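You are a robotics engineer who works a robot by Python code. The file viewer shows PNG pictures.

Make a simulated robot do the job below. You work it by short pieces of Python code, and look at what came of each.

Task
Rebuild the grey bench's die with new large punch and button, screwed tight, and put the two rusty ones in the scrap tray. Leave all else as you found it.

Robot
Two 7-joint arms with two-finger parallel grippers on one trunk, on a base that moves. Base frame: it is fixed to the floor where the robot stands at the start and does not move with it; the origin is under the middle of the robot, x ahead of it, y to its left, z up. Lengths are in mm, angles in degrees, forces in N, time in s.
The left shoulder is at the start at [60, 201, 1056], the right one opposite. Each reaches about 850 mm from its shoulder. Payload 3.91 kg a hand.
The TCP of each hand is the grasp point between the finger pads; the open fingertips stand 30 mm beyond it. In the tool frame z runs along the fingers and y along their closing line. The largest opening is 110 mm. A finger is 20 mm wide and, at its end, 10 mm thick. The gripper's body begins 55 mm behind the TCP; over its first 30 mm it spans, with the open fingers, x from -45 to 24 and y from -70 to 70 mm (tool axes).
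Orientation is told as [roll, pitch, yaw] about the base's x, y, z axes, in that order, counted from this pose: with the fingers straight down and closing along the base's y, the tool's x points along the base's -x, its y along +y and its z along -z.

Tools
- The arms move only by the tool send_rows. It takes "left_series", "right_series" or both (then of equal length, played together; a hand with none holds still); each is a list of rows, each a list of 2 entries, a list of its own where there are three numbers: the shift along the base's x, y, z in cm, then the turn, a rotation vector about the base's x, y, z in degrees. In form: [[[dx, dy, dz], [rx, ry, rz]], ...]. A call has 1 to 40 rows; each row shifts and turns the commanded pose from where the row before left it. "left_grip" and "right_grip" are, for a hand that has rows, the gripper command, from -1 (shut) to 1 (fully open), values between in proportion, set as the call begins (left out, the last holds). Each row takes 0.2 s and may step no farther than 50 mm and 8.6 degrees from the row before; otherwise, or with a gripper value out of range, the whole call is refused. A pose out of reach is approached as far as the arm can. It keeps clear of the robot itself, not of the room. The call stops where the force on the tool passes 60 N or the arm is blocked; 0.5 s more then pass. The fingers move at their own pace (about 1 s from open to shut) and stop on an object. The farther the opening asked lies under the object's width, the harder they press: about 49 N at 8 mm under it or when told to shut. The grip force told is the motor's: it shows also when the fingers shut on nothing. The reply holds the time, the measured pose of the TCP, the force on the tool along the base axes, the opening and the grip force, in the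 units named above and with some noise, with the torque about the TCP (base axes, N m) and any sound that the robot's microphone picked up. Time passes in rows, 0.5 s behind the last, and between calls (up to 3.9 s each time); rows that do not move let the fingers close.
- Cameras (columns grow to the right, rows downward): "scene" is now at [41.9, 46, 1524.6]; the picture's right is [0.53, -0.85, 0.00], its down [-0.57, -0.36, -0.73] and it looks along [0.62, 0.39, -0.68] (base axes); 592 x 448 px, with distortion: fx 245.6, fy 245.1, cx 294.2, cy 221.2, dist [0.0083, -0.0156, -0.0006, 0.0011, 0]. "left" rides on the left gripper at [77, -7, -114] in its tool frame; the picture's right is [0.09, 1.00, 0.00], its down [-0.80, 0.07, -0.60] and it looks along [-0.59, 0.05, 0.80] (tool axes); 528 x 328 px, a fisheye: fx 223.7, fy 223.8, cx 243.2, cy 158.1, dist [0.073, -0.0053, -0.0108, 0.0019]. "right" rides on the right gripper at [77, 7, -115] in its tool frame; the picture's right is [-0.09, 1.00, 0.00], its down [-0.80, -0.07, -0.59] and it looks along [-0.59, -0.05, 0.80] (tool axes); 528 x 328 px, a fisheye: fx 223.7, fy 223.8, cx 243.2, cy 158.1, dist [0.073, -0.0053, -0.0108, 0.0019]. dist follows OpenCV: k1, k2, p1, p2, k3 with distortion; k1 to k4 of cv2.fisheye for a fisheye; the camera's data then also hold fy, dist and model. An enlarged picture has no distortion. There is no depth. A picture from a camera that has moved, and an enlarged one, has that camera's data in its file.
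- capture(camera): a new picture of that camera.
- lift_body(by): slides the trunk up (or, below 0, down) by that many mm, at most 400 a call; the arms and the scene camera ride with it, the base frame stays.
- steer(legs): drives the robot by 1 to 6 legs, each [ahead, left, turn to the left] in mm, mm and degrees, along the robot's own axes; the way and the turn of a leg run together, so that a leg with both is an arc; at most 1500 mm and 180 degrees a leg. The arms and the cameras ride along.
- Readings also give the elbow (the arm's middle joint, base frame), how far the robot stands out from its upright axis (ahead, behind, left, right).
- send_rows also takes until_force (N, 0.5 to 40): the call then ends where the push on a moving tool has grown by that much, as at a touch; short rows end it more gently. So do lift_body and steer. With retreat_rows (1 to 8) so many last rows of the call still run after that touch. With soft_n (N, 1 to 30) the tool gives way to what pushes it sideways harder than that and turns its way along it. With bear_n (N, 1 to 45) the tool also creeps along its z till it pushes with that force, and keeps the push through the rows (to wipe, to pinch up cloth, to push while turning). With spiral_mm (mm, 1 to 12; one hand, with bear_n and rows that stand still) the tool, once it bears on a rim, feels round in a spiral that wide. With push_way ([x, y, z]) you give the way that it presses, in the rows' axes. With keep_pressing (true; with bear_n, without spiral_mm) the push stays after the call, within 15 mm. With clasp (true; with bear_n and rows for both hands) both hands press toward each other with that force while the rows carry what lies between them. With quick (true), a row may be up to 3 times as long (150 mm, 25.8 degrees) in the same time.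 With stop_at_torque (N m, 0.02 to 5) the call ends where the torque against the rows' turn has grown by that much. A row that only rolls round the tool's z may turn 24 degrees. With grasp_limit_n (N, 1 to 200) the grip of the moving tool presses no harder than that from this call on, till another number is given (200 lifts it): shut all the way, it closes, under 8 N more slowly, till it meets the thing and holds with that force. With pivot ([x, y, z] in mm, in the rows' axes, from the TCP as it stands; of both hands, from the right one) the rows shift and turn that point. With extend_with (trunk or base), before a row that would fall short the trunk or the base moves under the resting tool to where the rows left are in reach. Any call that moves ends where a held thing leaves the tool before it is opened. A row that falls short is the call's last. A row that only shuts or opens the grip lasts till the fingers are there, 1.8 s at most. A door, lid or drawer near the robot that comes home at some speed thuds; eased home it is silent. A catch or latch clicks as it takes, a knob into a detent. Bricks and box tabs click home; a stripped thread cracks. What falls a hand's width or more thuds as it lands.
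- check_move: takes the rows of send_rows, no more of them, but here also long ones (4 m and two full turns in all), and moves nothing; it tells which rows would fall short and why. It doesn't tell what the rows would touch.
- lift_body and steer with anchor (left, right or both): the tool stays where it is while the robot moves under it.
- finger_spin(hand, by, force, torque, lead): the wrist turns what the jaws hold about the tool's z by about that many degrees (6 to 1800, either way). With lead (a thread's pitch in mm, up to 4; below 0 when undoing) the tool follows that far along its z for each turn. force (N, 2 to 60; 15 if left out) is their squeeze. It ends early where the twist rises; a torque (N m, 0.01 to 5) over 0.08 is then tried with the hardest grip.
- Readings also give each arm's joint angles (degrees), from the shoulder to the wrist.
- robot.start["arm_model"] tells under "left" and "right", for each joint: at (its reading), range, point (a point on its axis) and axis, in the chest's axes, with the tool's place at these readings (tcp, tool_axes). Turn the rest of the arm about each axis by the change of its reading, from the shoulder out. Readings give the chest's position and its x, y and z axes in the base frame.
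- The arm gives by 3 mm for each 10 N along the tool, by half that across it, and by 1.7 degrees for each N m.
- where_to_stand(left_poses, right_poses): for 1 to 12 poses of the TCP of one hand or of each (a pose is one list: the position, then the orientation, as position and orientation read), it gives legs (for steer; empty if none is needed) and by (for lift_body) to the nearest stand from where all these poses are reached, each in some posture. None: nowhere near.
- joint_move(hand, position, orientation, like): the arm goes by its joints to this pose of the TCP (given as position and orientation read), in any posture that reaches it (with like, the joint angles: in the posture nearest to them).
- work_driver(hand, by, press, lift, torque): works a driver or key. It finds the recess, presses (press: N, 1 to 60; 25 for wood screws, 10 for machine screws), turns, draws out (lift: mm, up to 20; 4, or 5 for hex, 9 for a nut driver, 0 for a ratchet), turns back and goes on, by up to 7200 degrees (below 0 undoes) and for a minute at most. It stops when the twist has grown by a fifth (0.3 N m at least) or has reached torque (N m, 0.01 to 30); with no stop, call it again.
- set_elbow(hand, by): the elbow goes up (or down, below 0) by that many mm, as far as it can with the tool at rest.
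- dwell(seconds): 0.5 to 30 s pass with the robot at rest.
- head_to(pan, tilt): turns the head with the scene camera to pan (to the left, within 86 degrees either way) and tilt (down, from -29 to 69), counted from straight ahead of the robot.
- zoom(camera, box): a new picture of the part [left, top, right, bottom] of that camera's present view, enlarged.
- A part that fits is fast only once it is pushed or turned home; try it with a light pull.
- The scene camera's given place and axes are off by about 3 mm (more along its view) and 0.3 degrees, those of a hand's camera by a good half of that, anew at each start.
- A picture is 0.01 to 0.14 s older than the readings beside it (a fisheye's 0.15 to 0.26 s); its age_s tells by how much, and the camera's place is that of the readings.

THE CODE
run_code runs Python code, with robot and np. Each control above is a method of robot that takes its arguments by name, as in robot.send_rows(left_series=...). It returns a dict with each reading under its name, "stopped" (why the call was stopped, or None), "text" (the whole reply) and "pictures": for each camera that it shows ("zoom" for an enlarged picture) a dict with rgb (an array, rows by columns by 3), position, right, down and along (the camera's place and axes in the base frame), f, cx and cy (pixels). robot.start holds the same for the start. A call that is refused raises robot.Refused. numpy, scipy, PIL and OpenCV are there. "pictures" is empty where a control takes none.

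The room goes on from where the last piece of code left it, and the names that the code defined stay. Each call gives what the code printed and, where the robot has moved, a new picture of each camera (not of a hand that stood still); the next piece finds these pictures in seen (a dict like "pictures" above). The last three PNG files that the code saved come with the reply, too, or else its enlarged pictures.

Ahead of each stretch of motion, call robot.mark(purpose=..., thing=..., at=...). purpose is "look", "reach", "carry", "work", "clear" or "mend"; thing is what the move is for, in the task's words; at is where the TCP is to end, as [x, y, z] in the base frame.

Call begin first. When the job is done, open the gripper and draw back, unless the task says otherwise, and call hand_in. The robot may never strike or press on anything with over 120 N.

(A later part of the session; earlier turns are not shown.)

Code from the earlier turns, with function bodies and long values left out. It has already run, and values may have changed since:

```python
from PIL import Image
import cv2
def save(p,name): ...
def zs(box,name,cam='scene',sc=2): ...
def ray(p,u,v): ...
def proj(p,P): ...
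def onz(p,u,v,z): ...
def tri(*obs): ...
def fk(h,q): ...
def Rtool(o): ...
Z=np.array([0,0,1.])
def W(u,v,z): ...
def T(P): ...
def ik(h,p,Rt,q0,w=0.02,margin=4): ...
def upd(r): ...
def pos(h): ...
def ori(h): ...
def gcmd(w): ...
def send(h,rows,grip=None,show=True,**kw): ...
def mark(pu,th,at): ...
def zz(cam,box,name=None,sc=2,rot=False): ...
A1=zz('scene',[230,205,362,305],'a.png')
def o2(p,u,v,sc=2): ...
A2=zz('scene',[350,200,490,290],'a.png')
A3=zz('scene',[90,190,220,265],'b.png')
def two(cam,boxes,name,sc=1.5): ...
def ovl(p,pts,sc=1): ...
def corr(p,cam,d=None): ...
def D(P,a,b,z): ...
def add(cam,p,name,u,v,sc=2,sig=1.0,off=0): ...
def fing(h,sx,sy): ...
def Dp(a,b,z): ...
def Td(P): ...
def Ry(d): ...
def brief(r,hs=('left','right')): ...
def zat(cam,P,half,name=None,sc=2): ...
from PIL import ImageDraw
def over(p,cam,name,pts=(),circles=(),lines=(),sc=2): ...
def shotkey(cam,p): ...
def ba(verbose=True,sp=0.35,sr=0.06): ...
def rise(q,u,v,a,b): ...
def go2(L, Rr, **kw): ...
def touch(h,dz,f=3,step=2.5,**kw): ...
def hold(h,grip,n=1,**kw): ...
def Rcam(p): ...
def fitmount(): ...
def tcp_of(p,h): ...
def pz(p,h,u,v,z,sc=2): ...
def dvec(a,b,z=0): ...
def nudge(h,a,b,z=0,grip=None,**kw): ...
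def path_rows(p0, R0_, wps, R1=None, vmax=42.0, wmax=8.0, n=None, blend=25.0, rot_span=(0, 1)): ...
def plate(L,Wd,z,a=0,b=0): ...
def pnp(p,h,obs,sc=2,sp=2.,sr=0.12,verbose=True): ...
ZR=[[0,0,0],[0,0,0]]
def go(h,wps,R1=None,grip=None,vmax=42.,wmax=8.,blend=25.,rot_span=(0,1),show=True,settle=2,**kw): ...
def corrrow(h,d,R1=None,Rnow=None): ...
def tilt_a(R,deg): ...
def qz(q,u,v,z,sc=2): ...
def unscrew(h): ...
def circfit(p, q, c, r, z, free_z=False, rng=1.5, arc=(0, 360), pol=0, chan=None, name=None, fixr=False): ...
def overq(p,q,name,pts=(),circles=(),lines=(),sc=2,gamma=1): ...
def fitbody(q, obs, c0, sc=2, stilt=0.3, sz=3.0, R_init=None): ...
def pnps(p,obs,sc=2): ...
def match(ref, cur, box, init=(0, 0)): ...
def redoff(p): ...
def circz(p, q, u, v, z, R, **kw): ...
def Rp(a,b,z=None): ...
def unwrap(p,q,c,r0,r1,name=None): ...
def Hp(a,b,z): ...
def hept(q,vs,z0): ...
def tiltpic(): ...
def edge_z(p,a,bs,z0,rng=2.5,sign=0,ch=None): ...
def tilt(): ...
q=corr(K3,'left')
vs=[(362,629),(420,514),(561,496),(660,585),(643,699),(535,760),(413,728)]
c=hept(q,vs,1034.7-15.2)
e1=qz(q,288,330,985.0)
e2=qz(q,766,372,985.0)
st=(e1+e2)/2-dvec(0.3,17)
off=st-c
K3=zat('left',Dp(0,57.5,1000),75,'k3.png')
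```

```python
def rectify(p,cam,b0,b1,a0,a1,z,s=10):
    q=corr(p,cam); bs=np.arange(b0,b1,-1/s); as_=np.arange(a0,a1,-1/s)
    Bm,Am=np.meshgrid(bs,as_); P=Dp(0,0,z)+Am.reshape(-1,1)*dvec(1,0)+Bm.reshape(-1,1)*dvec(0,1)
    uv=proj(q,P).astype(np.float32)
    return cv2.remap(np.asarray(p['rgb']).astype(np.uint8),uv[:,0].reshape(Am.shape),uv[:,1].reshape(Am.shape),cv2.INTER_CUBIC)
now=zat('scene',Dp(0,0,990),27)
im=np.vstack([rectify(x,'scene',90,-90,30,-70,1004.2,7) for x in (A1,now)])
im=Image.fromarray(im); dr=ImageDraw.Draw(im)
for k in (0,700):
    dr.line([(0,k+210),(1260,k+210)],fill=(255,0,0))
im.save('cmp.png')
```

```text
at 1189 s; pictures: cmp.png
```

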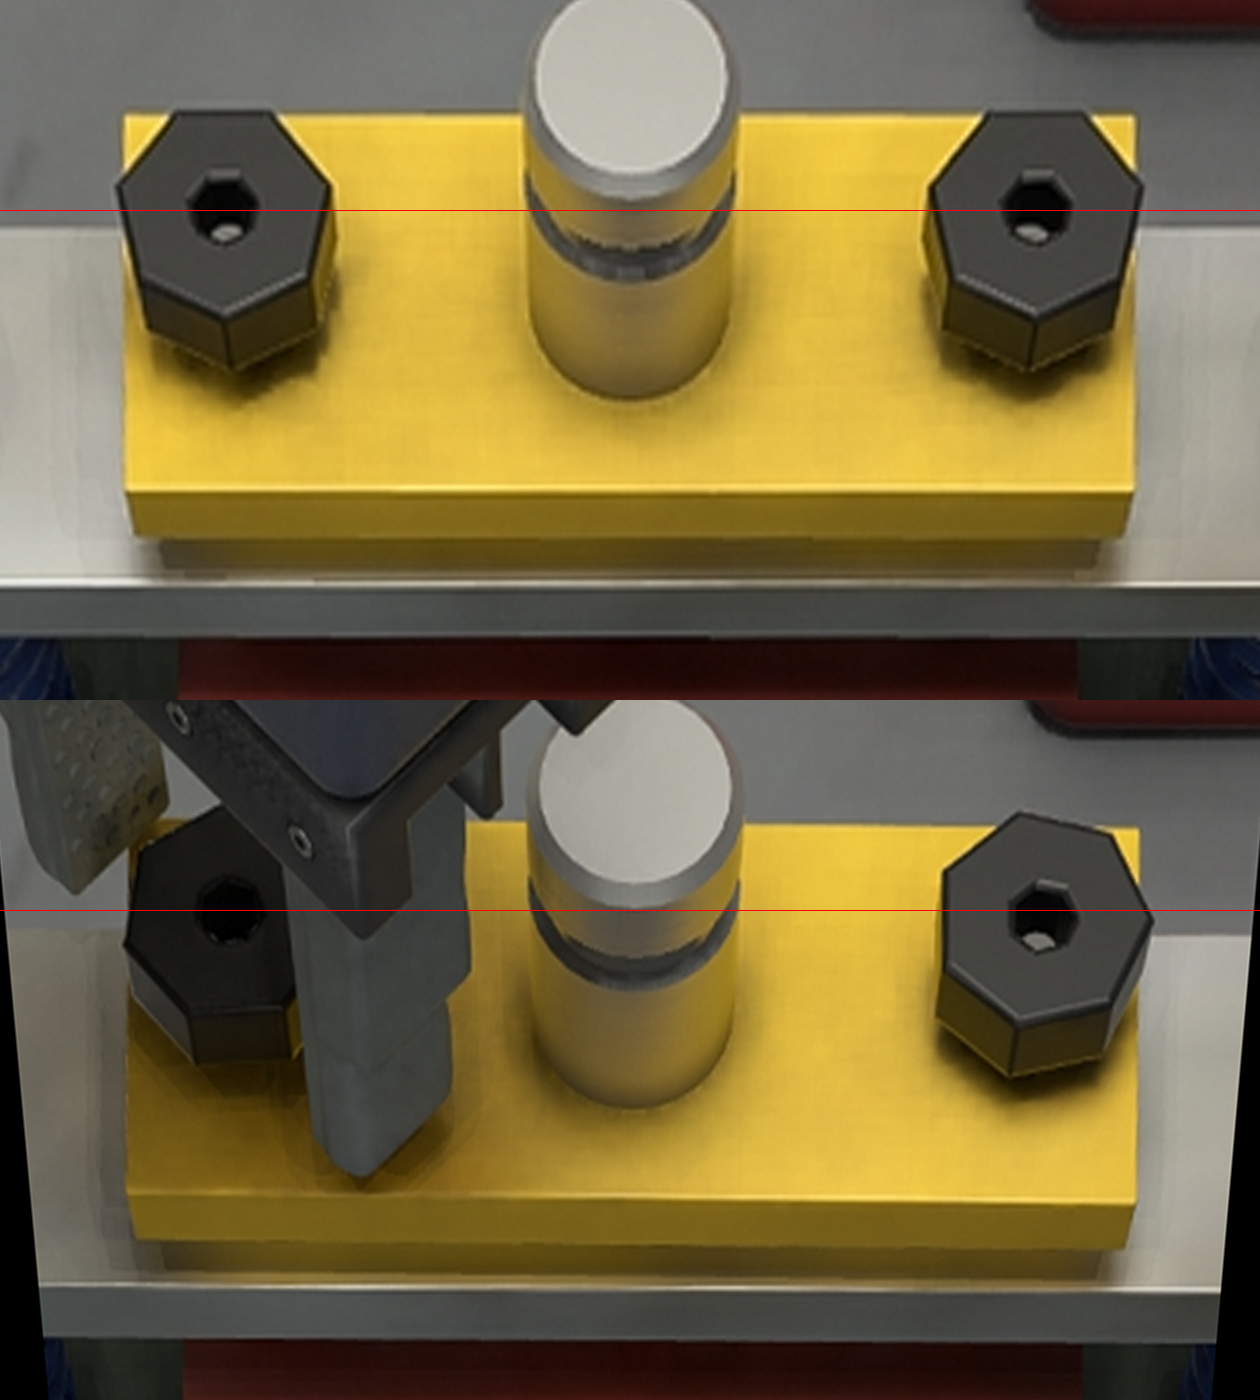

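```python
mark('work','left knob',pos('left'))
r=hold('left',0,1,grasp_limit_n=200)
y0=r['left_orientation'][2]
Ka=zat('left',Dp(0,57.5,1000),75,'ka.png')
r=send('left',[[[0,0,0],[0,0,-2.5]]]*14,stop_at_torque=0.75)
print('turned',r['left_orientation'][2]-y0)
Kb=zat('left',Dp(0,57.5,1000),75,'kb.png')
```

```text
t=1190.4 stopped=None
 left abz=[  -0.1   57.5 1022.3] ori=[0.2, 1.0, -30.1] F=[-0.9, -0.6, 0.2] M=[0.02, 0.03, -0.04] w=29.9 gf=48.6 j=[-26, 26, 5, 102, -22, 64, -2]
 left joints allow a turn about the tool's z of: [210.0, -250.0]
t=1194.1 stopped=stopped in row 13 (left hand): the torque grew by the amount asked; the commanded pose is now the measured one
 left abz=[   0.3   56.4 1022.3] ori=[0.0, 1.0, -57.0] F=[0.0, 0.8, 0.6] M=[0.03, -0.03, -0.26] w=30.1 gf=49.1 j=[-22, 26, 10, 102, -24, 65, -26]
 left joints allow a turn about the tool's z of: [180.0, -280.0] | stopped in row 13 (left hand): the torque grew by the amount asked; the commanded pose is now the measured one
turned -26.9
at 1194 s; pictures: scene, left, ka.png, kb.png
```

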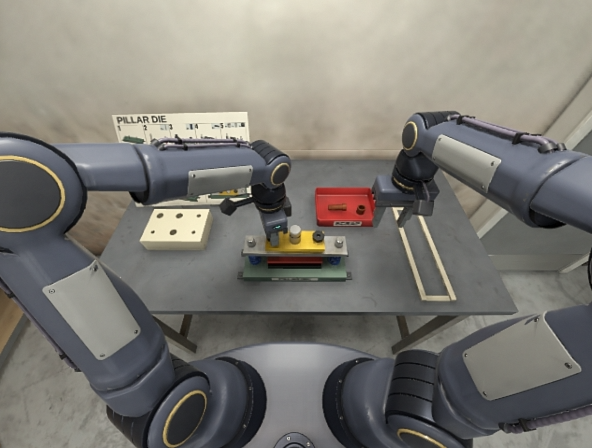

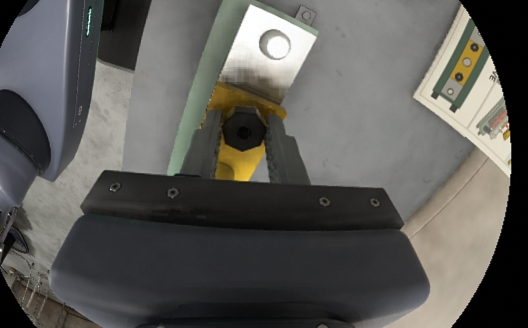

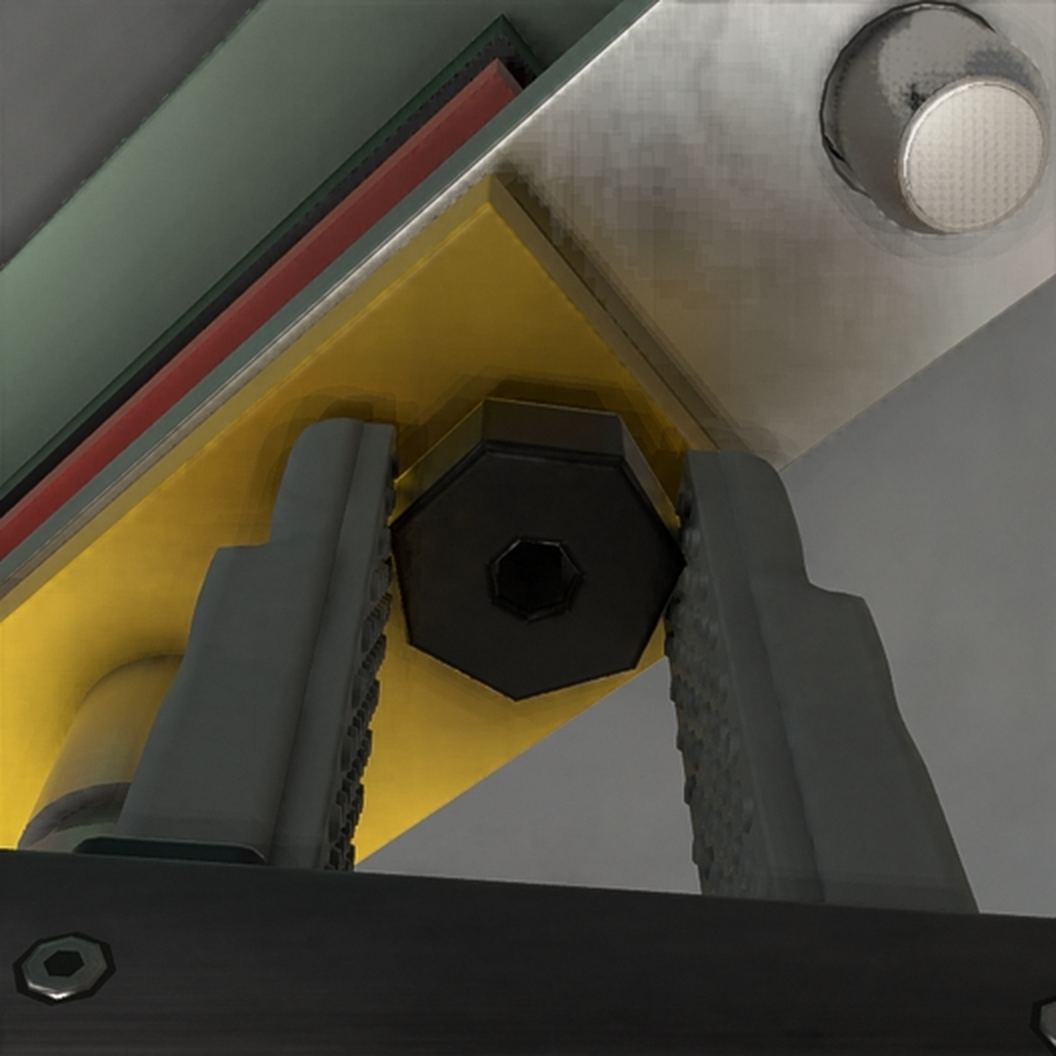

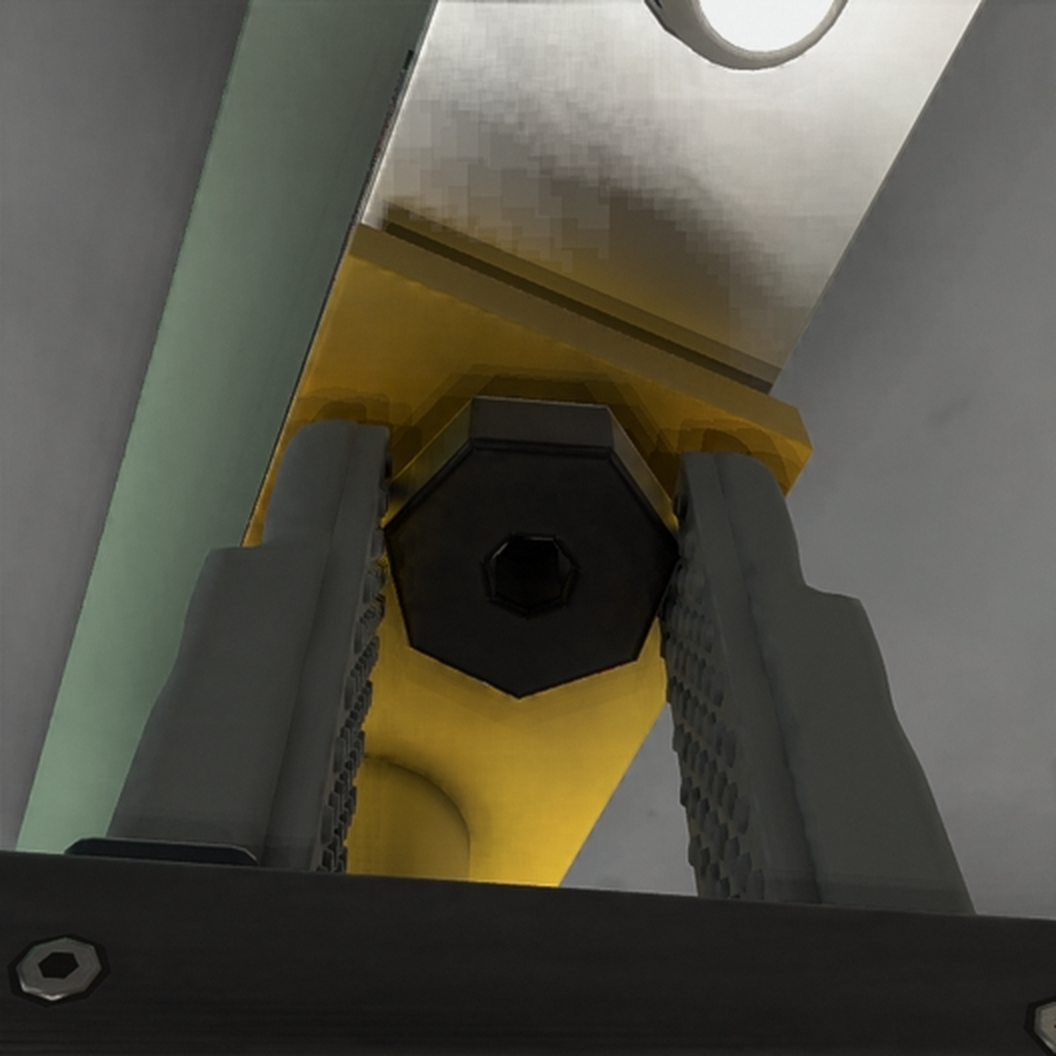

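```python
mark('clear','left knob',Dp(0,240,1090))
r=hold('left',48,1)
pl=pos('left'); pr=pos('right')
tg=Dp(-0.3,-58.8,1020.5)
rowsL=path_rows(pl,ori('left'),[pl+Z*68,Dp(-10,260,1095)],None,blend=25)
rowsR=path_rows(pr,ori('right'),[Dp(-0.3,-58.8,1085),tg],Ry(49),vmax=30,blend=28,rot_span=(0,0.7))
print(len(rowsL),len(rowsR))
dl=5; n=max(len(rowsL),dl+len(rowsR))+2
rowsR=[ZR]*dl+rowsR; rowsR+=[ZR]*(n-len(rowsR)); rowsL+=[ZR]*(n-len(rowsL))
cl=np.cumsum([x[0] for x in rowsL],0)*10+pl; cr=np.cumsum([x[0] for x in rowsR],0)*10+pr
print('least gap',np.linalg.norm(cl-cr,axis=1).min())
print(robot.check_move(left_series=rowsL,right_series=rowsR)['text'])
mark('reach','right knob',tg)
r=upd(robot.send_rows(left_series=rowsL,right_series=rowsR)); brief(r)
K3=zat('right',Dp(0,-58.7,1000),75,'k3.png'); print(Td(tcp_of(K3,'right')))
YS2=zat('scene',Dp(0,0,975),42,'ys2.png')
```

```text
t=1195.0 stopped=None
 left abz=[   0.3   56.7 1022.2] ori=[0.0, 1.2, -56.5] F=[0.7, 0.3, -0.4] M=[-0.02, 0.04, 0.03] w=47.9 gf=0.1 j=[-22, 26, 10, 102, -24, 65, -26]
 left joints allow a turn about the tool's z of: [180.0, -280.0]
10 12
least gap 274.5105481210343
every row is in reach
t=1200.0 stopped=None
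 left abz=[ -10.7  259.3 1092.9] ori=[0.0, 1.1, -56.5] F=[0.3, -0.1, 0.0] M=[0.0, -0.04, -0.03] w=47.9 gf=0.0 j=[-3, 5, 2, 101, -21, 76, -59]
 right abz=[  -1.   -57.1 1021.1] ori=[0.2, -0.2, 64.1] F=[0.8, -0.8, 0.0] M=[0.0, -0.02, -0.02] w=47.6 gf=0.1 j=[-57, 29, -37, 103, 0, 60, -25]
 left joints allow a turn about the tool's z of: [110.0, -230.0] | right joints allow a turn about the tool's z of: [250.0, -170.0]
[  -2.6  -58.3 1020.7]
at 1200 s; pictures: scene, right, left, k3.png, ys2.png
```

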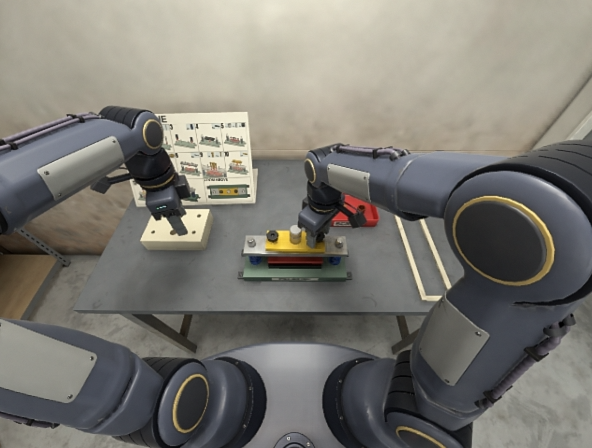

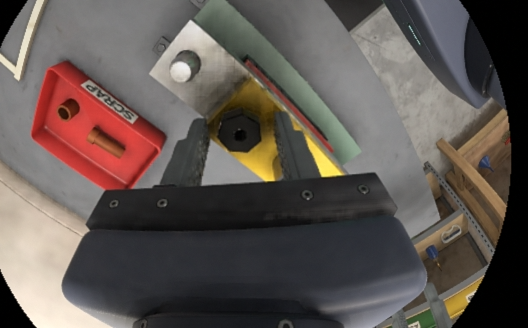

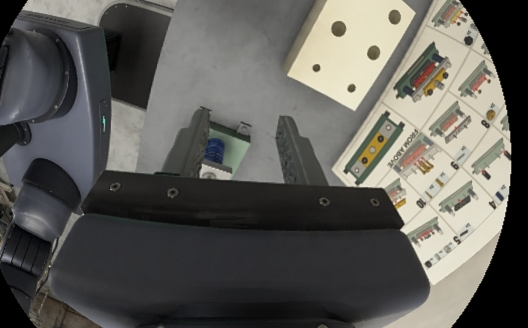

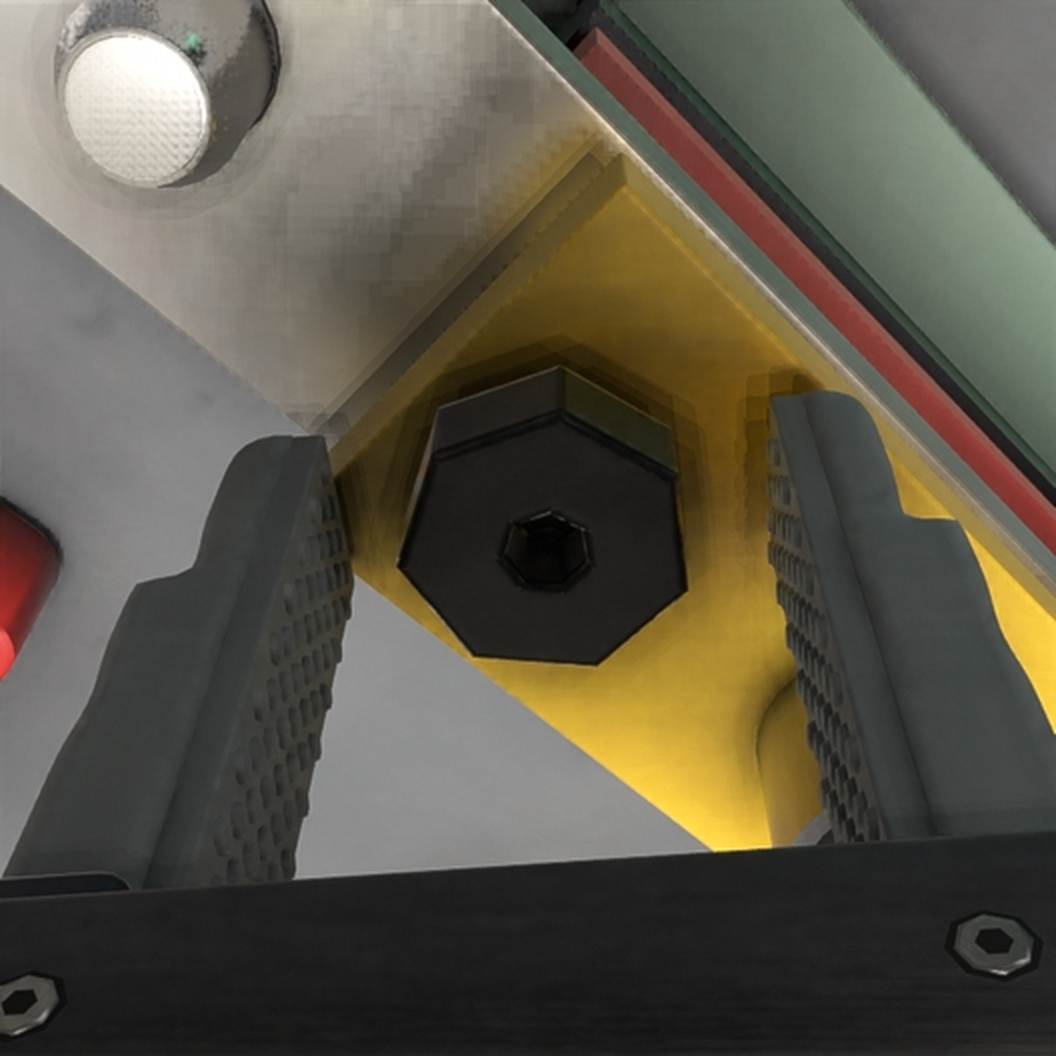

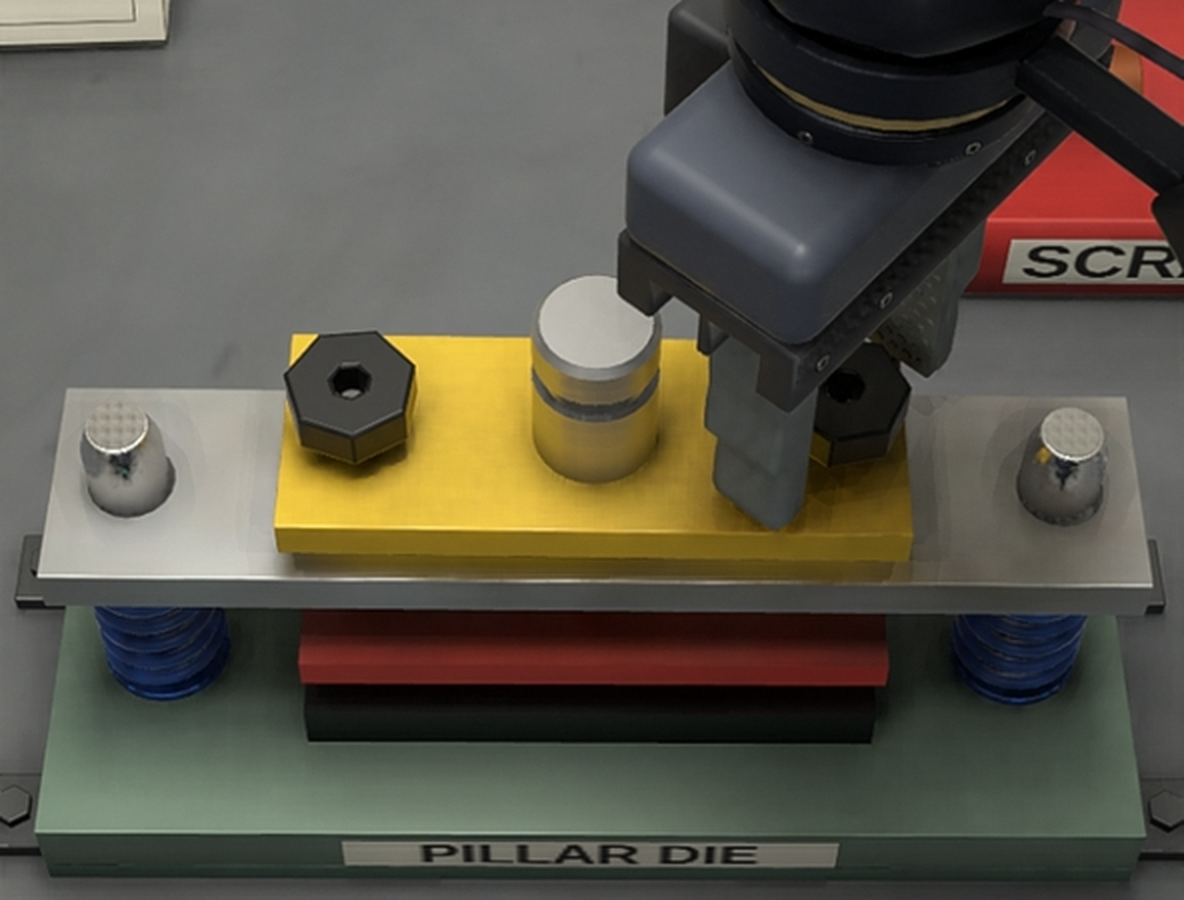

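```python
q=corr(K3,'right')
c=hept(q,[(398,566),(431,454),(561,412),(677,474),(688,591),(597,666),(474,657)],1004.2)
off=c-tcp_of(K3,'right'); off[2]=0; print(np.round(off,1))
mark('work','right knob',pos('right')+off)
if np.linalg.norm(off)<3:
    r=send('right',[corrrow('right',off*0.8),ZR,ZR,ZR],0,grasp_limit_n=200)
    if r['right_grasp_force']<40: r=hold('right',0,1)
    y0=r['right_orientation'][2]
    Ka=zat('right',Dp(0,-58.7,1000),75,'ka.png')
    r=send('right',[[[0,0,0],[0,0,-2.5]]]*40,stop_at_torque=0.75)
    print('turned',r['right_orientation'][2]-y0)
    Kb=zat('right',Dp(0,-58.7,1000),75,'kb.png')
    print(tilt())
```

```text
hept [  -2.7  -59.3 1004.2] R [15.9 16.  15.8 16.  16.  15.9 15.9] z for R16 1003.6
[ 0.2 -1.   0. ]
t=1201.4 stopped=None
 right abz=[   0.2  -57.7 1021.4] ori=[0.3, -0.1, 64.1] F=[0.6, 1.8, 2.4] M=[-0.15, -0.12, -0.08] w=30.3 gf=48.9 j=[-57, 29, -37, 103, 0, 60, -25]
 right joints allow a turn about the tool's z of: [250.0, -170.0]
t=1205.0 stopped=stopped in row 12 (right hand): the torque grew by the amount asked; the commanded pose is now the measured one
 right abz=[   0.3  -57.7 1021.1] ori=[-0.1, -0.1, 38.5] F=[3.1, -2.8, -0.2] M=[0.32, 0.15, 0.1] w=30.1 gf=48.7 j=[-62, 31, -44, 103, 3, 60, -3]
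 right joints allow a turn about the tool's z of: [230.0, -190.0] | stopped in row 12 (right hand): the torque grew by the amount asked; the commanded pose is now the measured one
turned -25.599999999999994
[983.  959.6  23.5]
at 1205 s; pictures: scene, right, ka.png, kb.png, tilt.png
```

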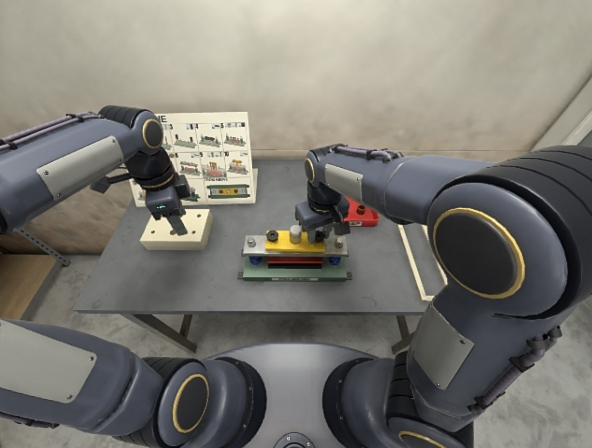

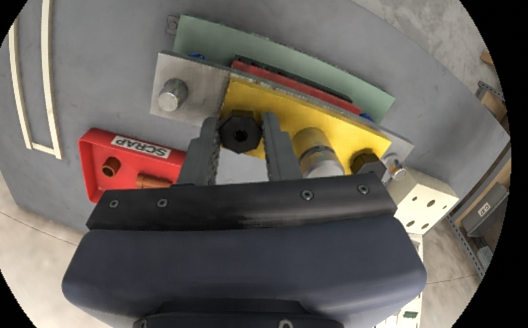

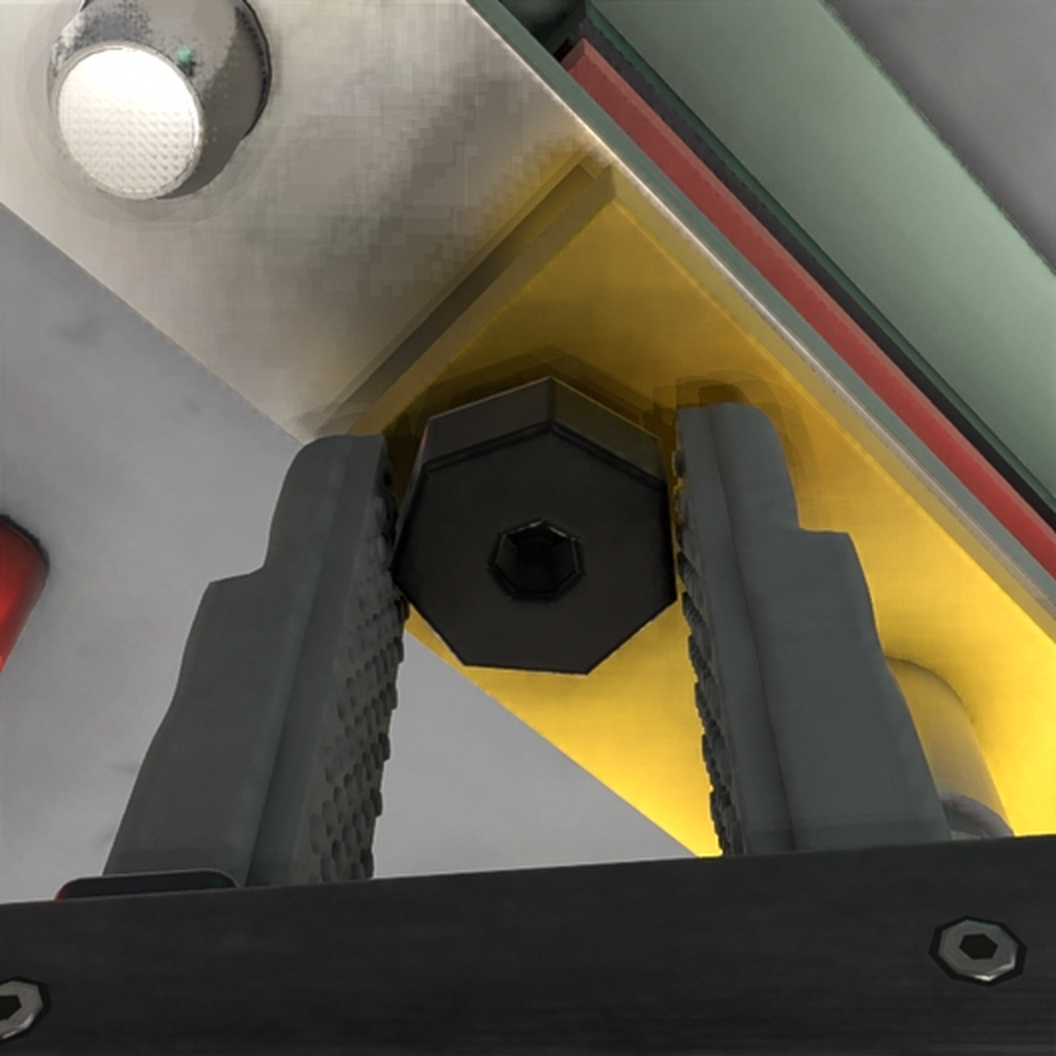

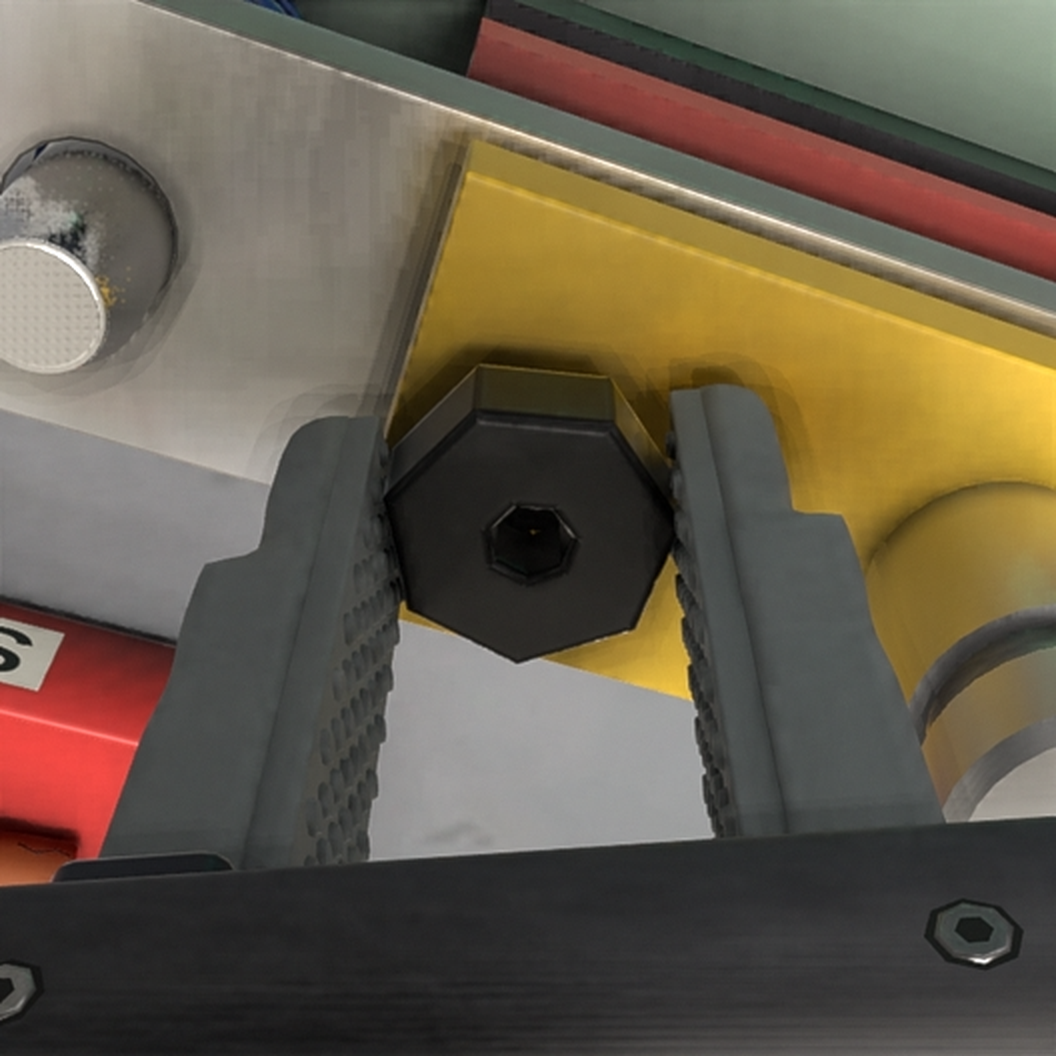

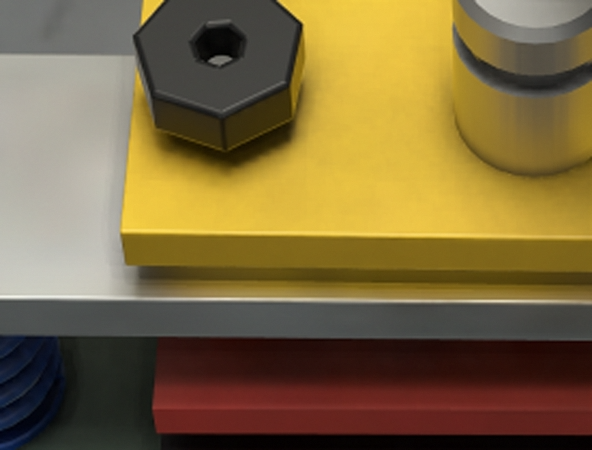

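```python
mark('clear','right knob',Dp(-10,-260,1095))
r=hold('right',48,1)
pr=pos('right')
r=go('right',[pr+Z*68,Dp(-10,-270,1095)],None,blend=25)
F1=zat('scene',Dp(0,0,960),42,'f1.png')
F2=zz('scene',[60,95,530,330],'f2.png')
im=np.vstack([rectify(x,'scene',160,-160,40,-150,1004.2,3.5) for x in (A1,F1)]); Image.fromarray(im).save('cmp.png')
```

```text
t=1205.9 stopped=None
 right abz=[  -1.   -57.3 1021.3] ori=[-0.1, -0.1, 38.5] F=[1.1, 0.5, 0.5] M=[0.01, 0.04, 0.0] w=47.8 gf=0.1 j=[-62, 31, -44, 103, 3, 60, -3]
 right joints allow a turn about the tool's z of: [230.0, -190.0]
t=1208.4 stopped=None
 right abz=[  -9.9 -273.3 1094.5] ori=[0.0, -0.1, 38.5] F=[0.1, 0.5, -0.4] M=[-0.01, -0.02, 0.0] w=47.8 gf=0.0 j=[-53, 7, -56, 101, -14, 74, -21]
 right joints allow a turn about the tool's z of: [270.0, -150.0]
at 1208 s; pictures: scene, right, f1.png, f2.png, cmp.png
```

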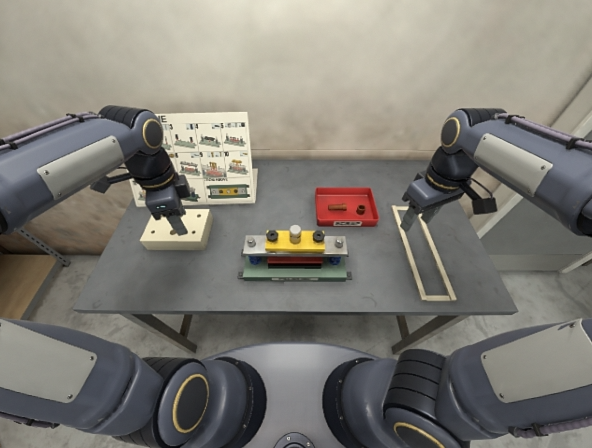

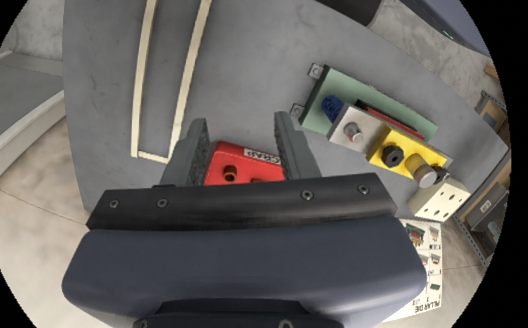

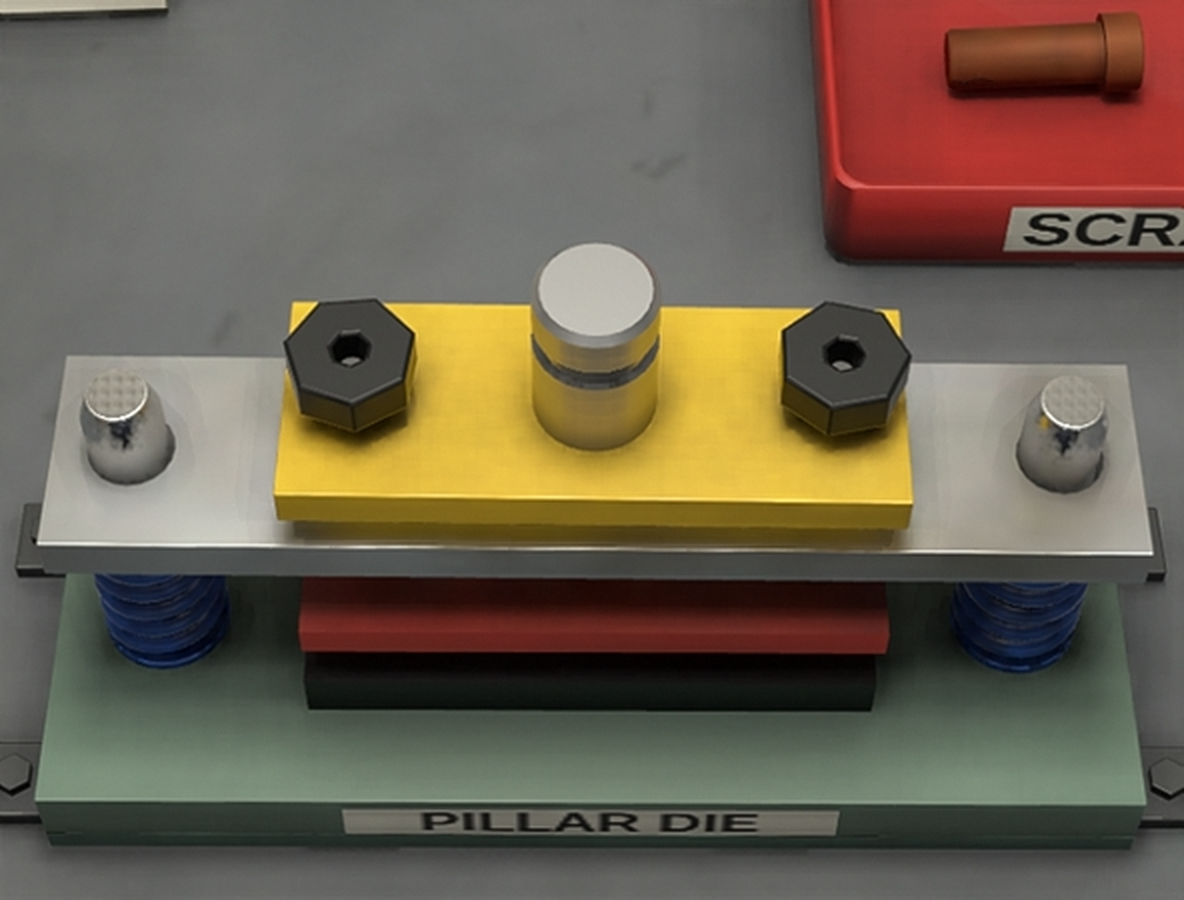

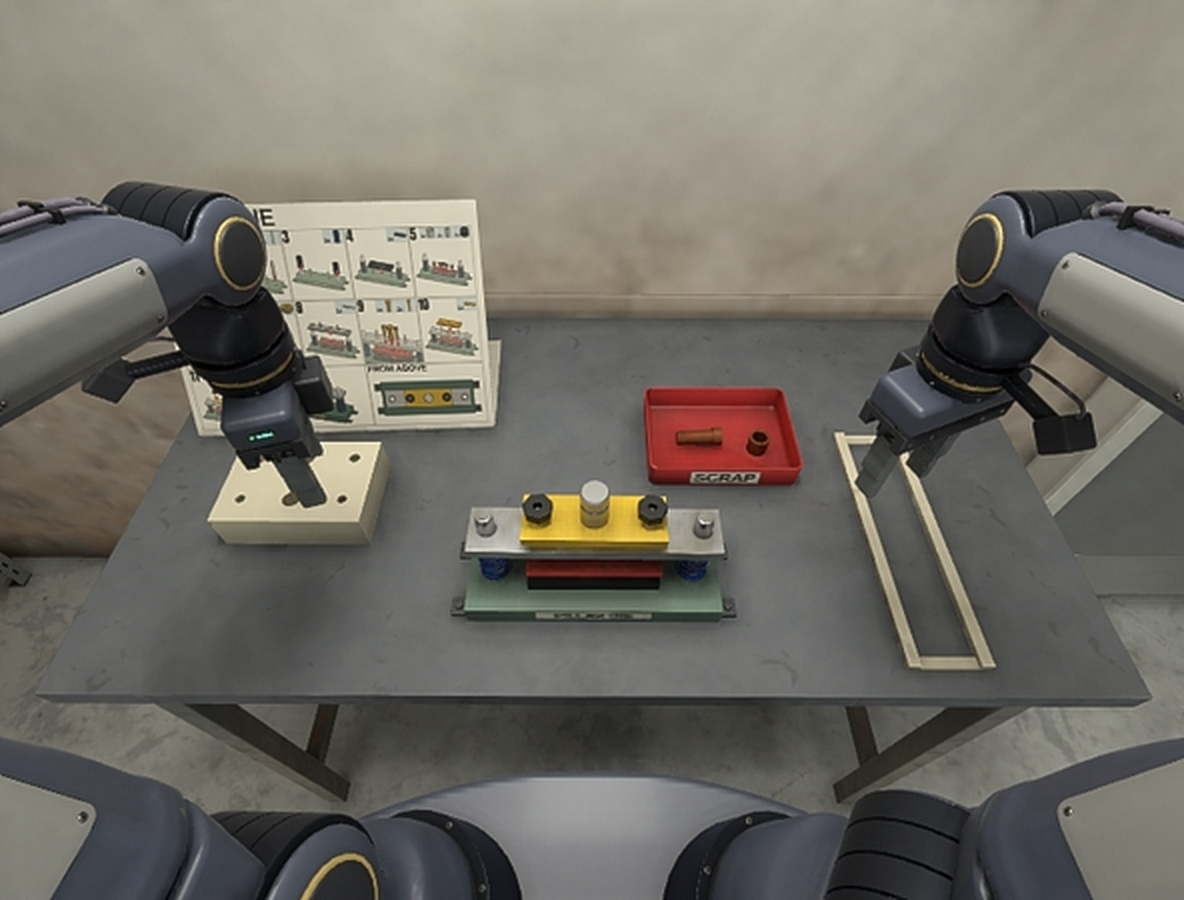

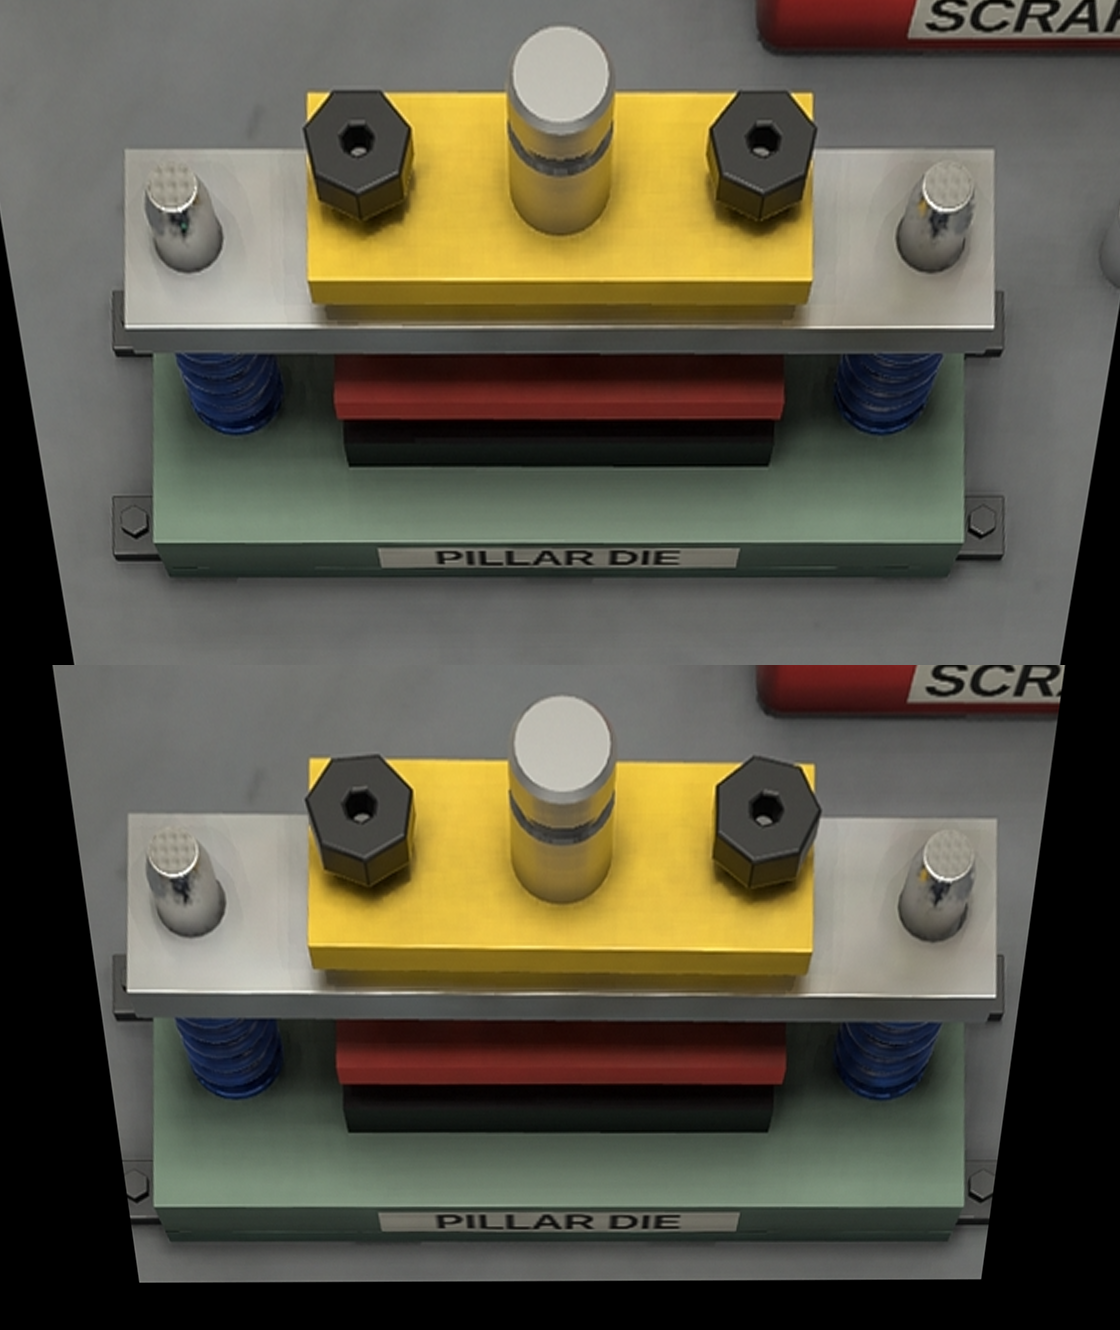

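```python
Fs=robot.capture(camera='scene')['pictures']['scene']
def topview(ps_):
    out=None
    for p in ps_:
        x=rectify(p,'scene',560,-560,430,-200,850,1.05)
        out=x if out is None else np.where(x.sum(-1,keepdims=True)>0,x,out)
    return out
print([ (k,Td(globals()[k]['position'])) for k in ('S0','S1') if isinstance(globals()[k],dict) and 'position' in globals()[k]])
Image.fromarray(np.vstack([topview([A1,A2,A3]),topview([F2])])).save('cmp.png')
Image.fromarray(np.hstack([np.asarray(A2['rgb']).astype(np.uint8),np.asarray(A3['rgb']).astype(np.uint8)])).save('start.png')
T9=zat('scene',Dp(170,-150,860),30,'tray.png')
```

```text
[('S1', array([-609.7,  133.3, 1521.4]))]
at 1208 s; pictures: cmp.png, start.png, tray.png
```

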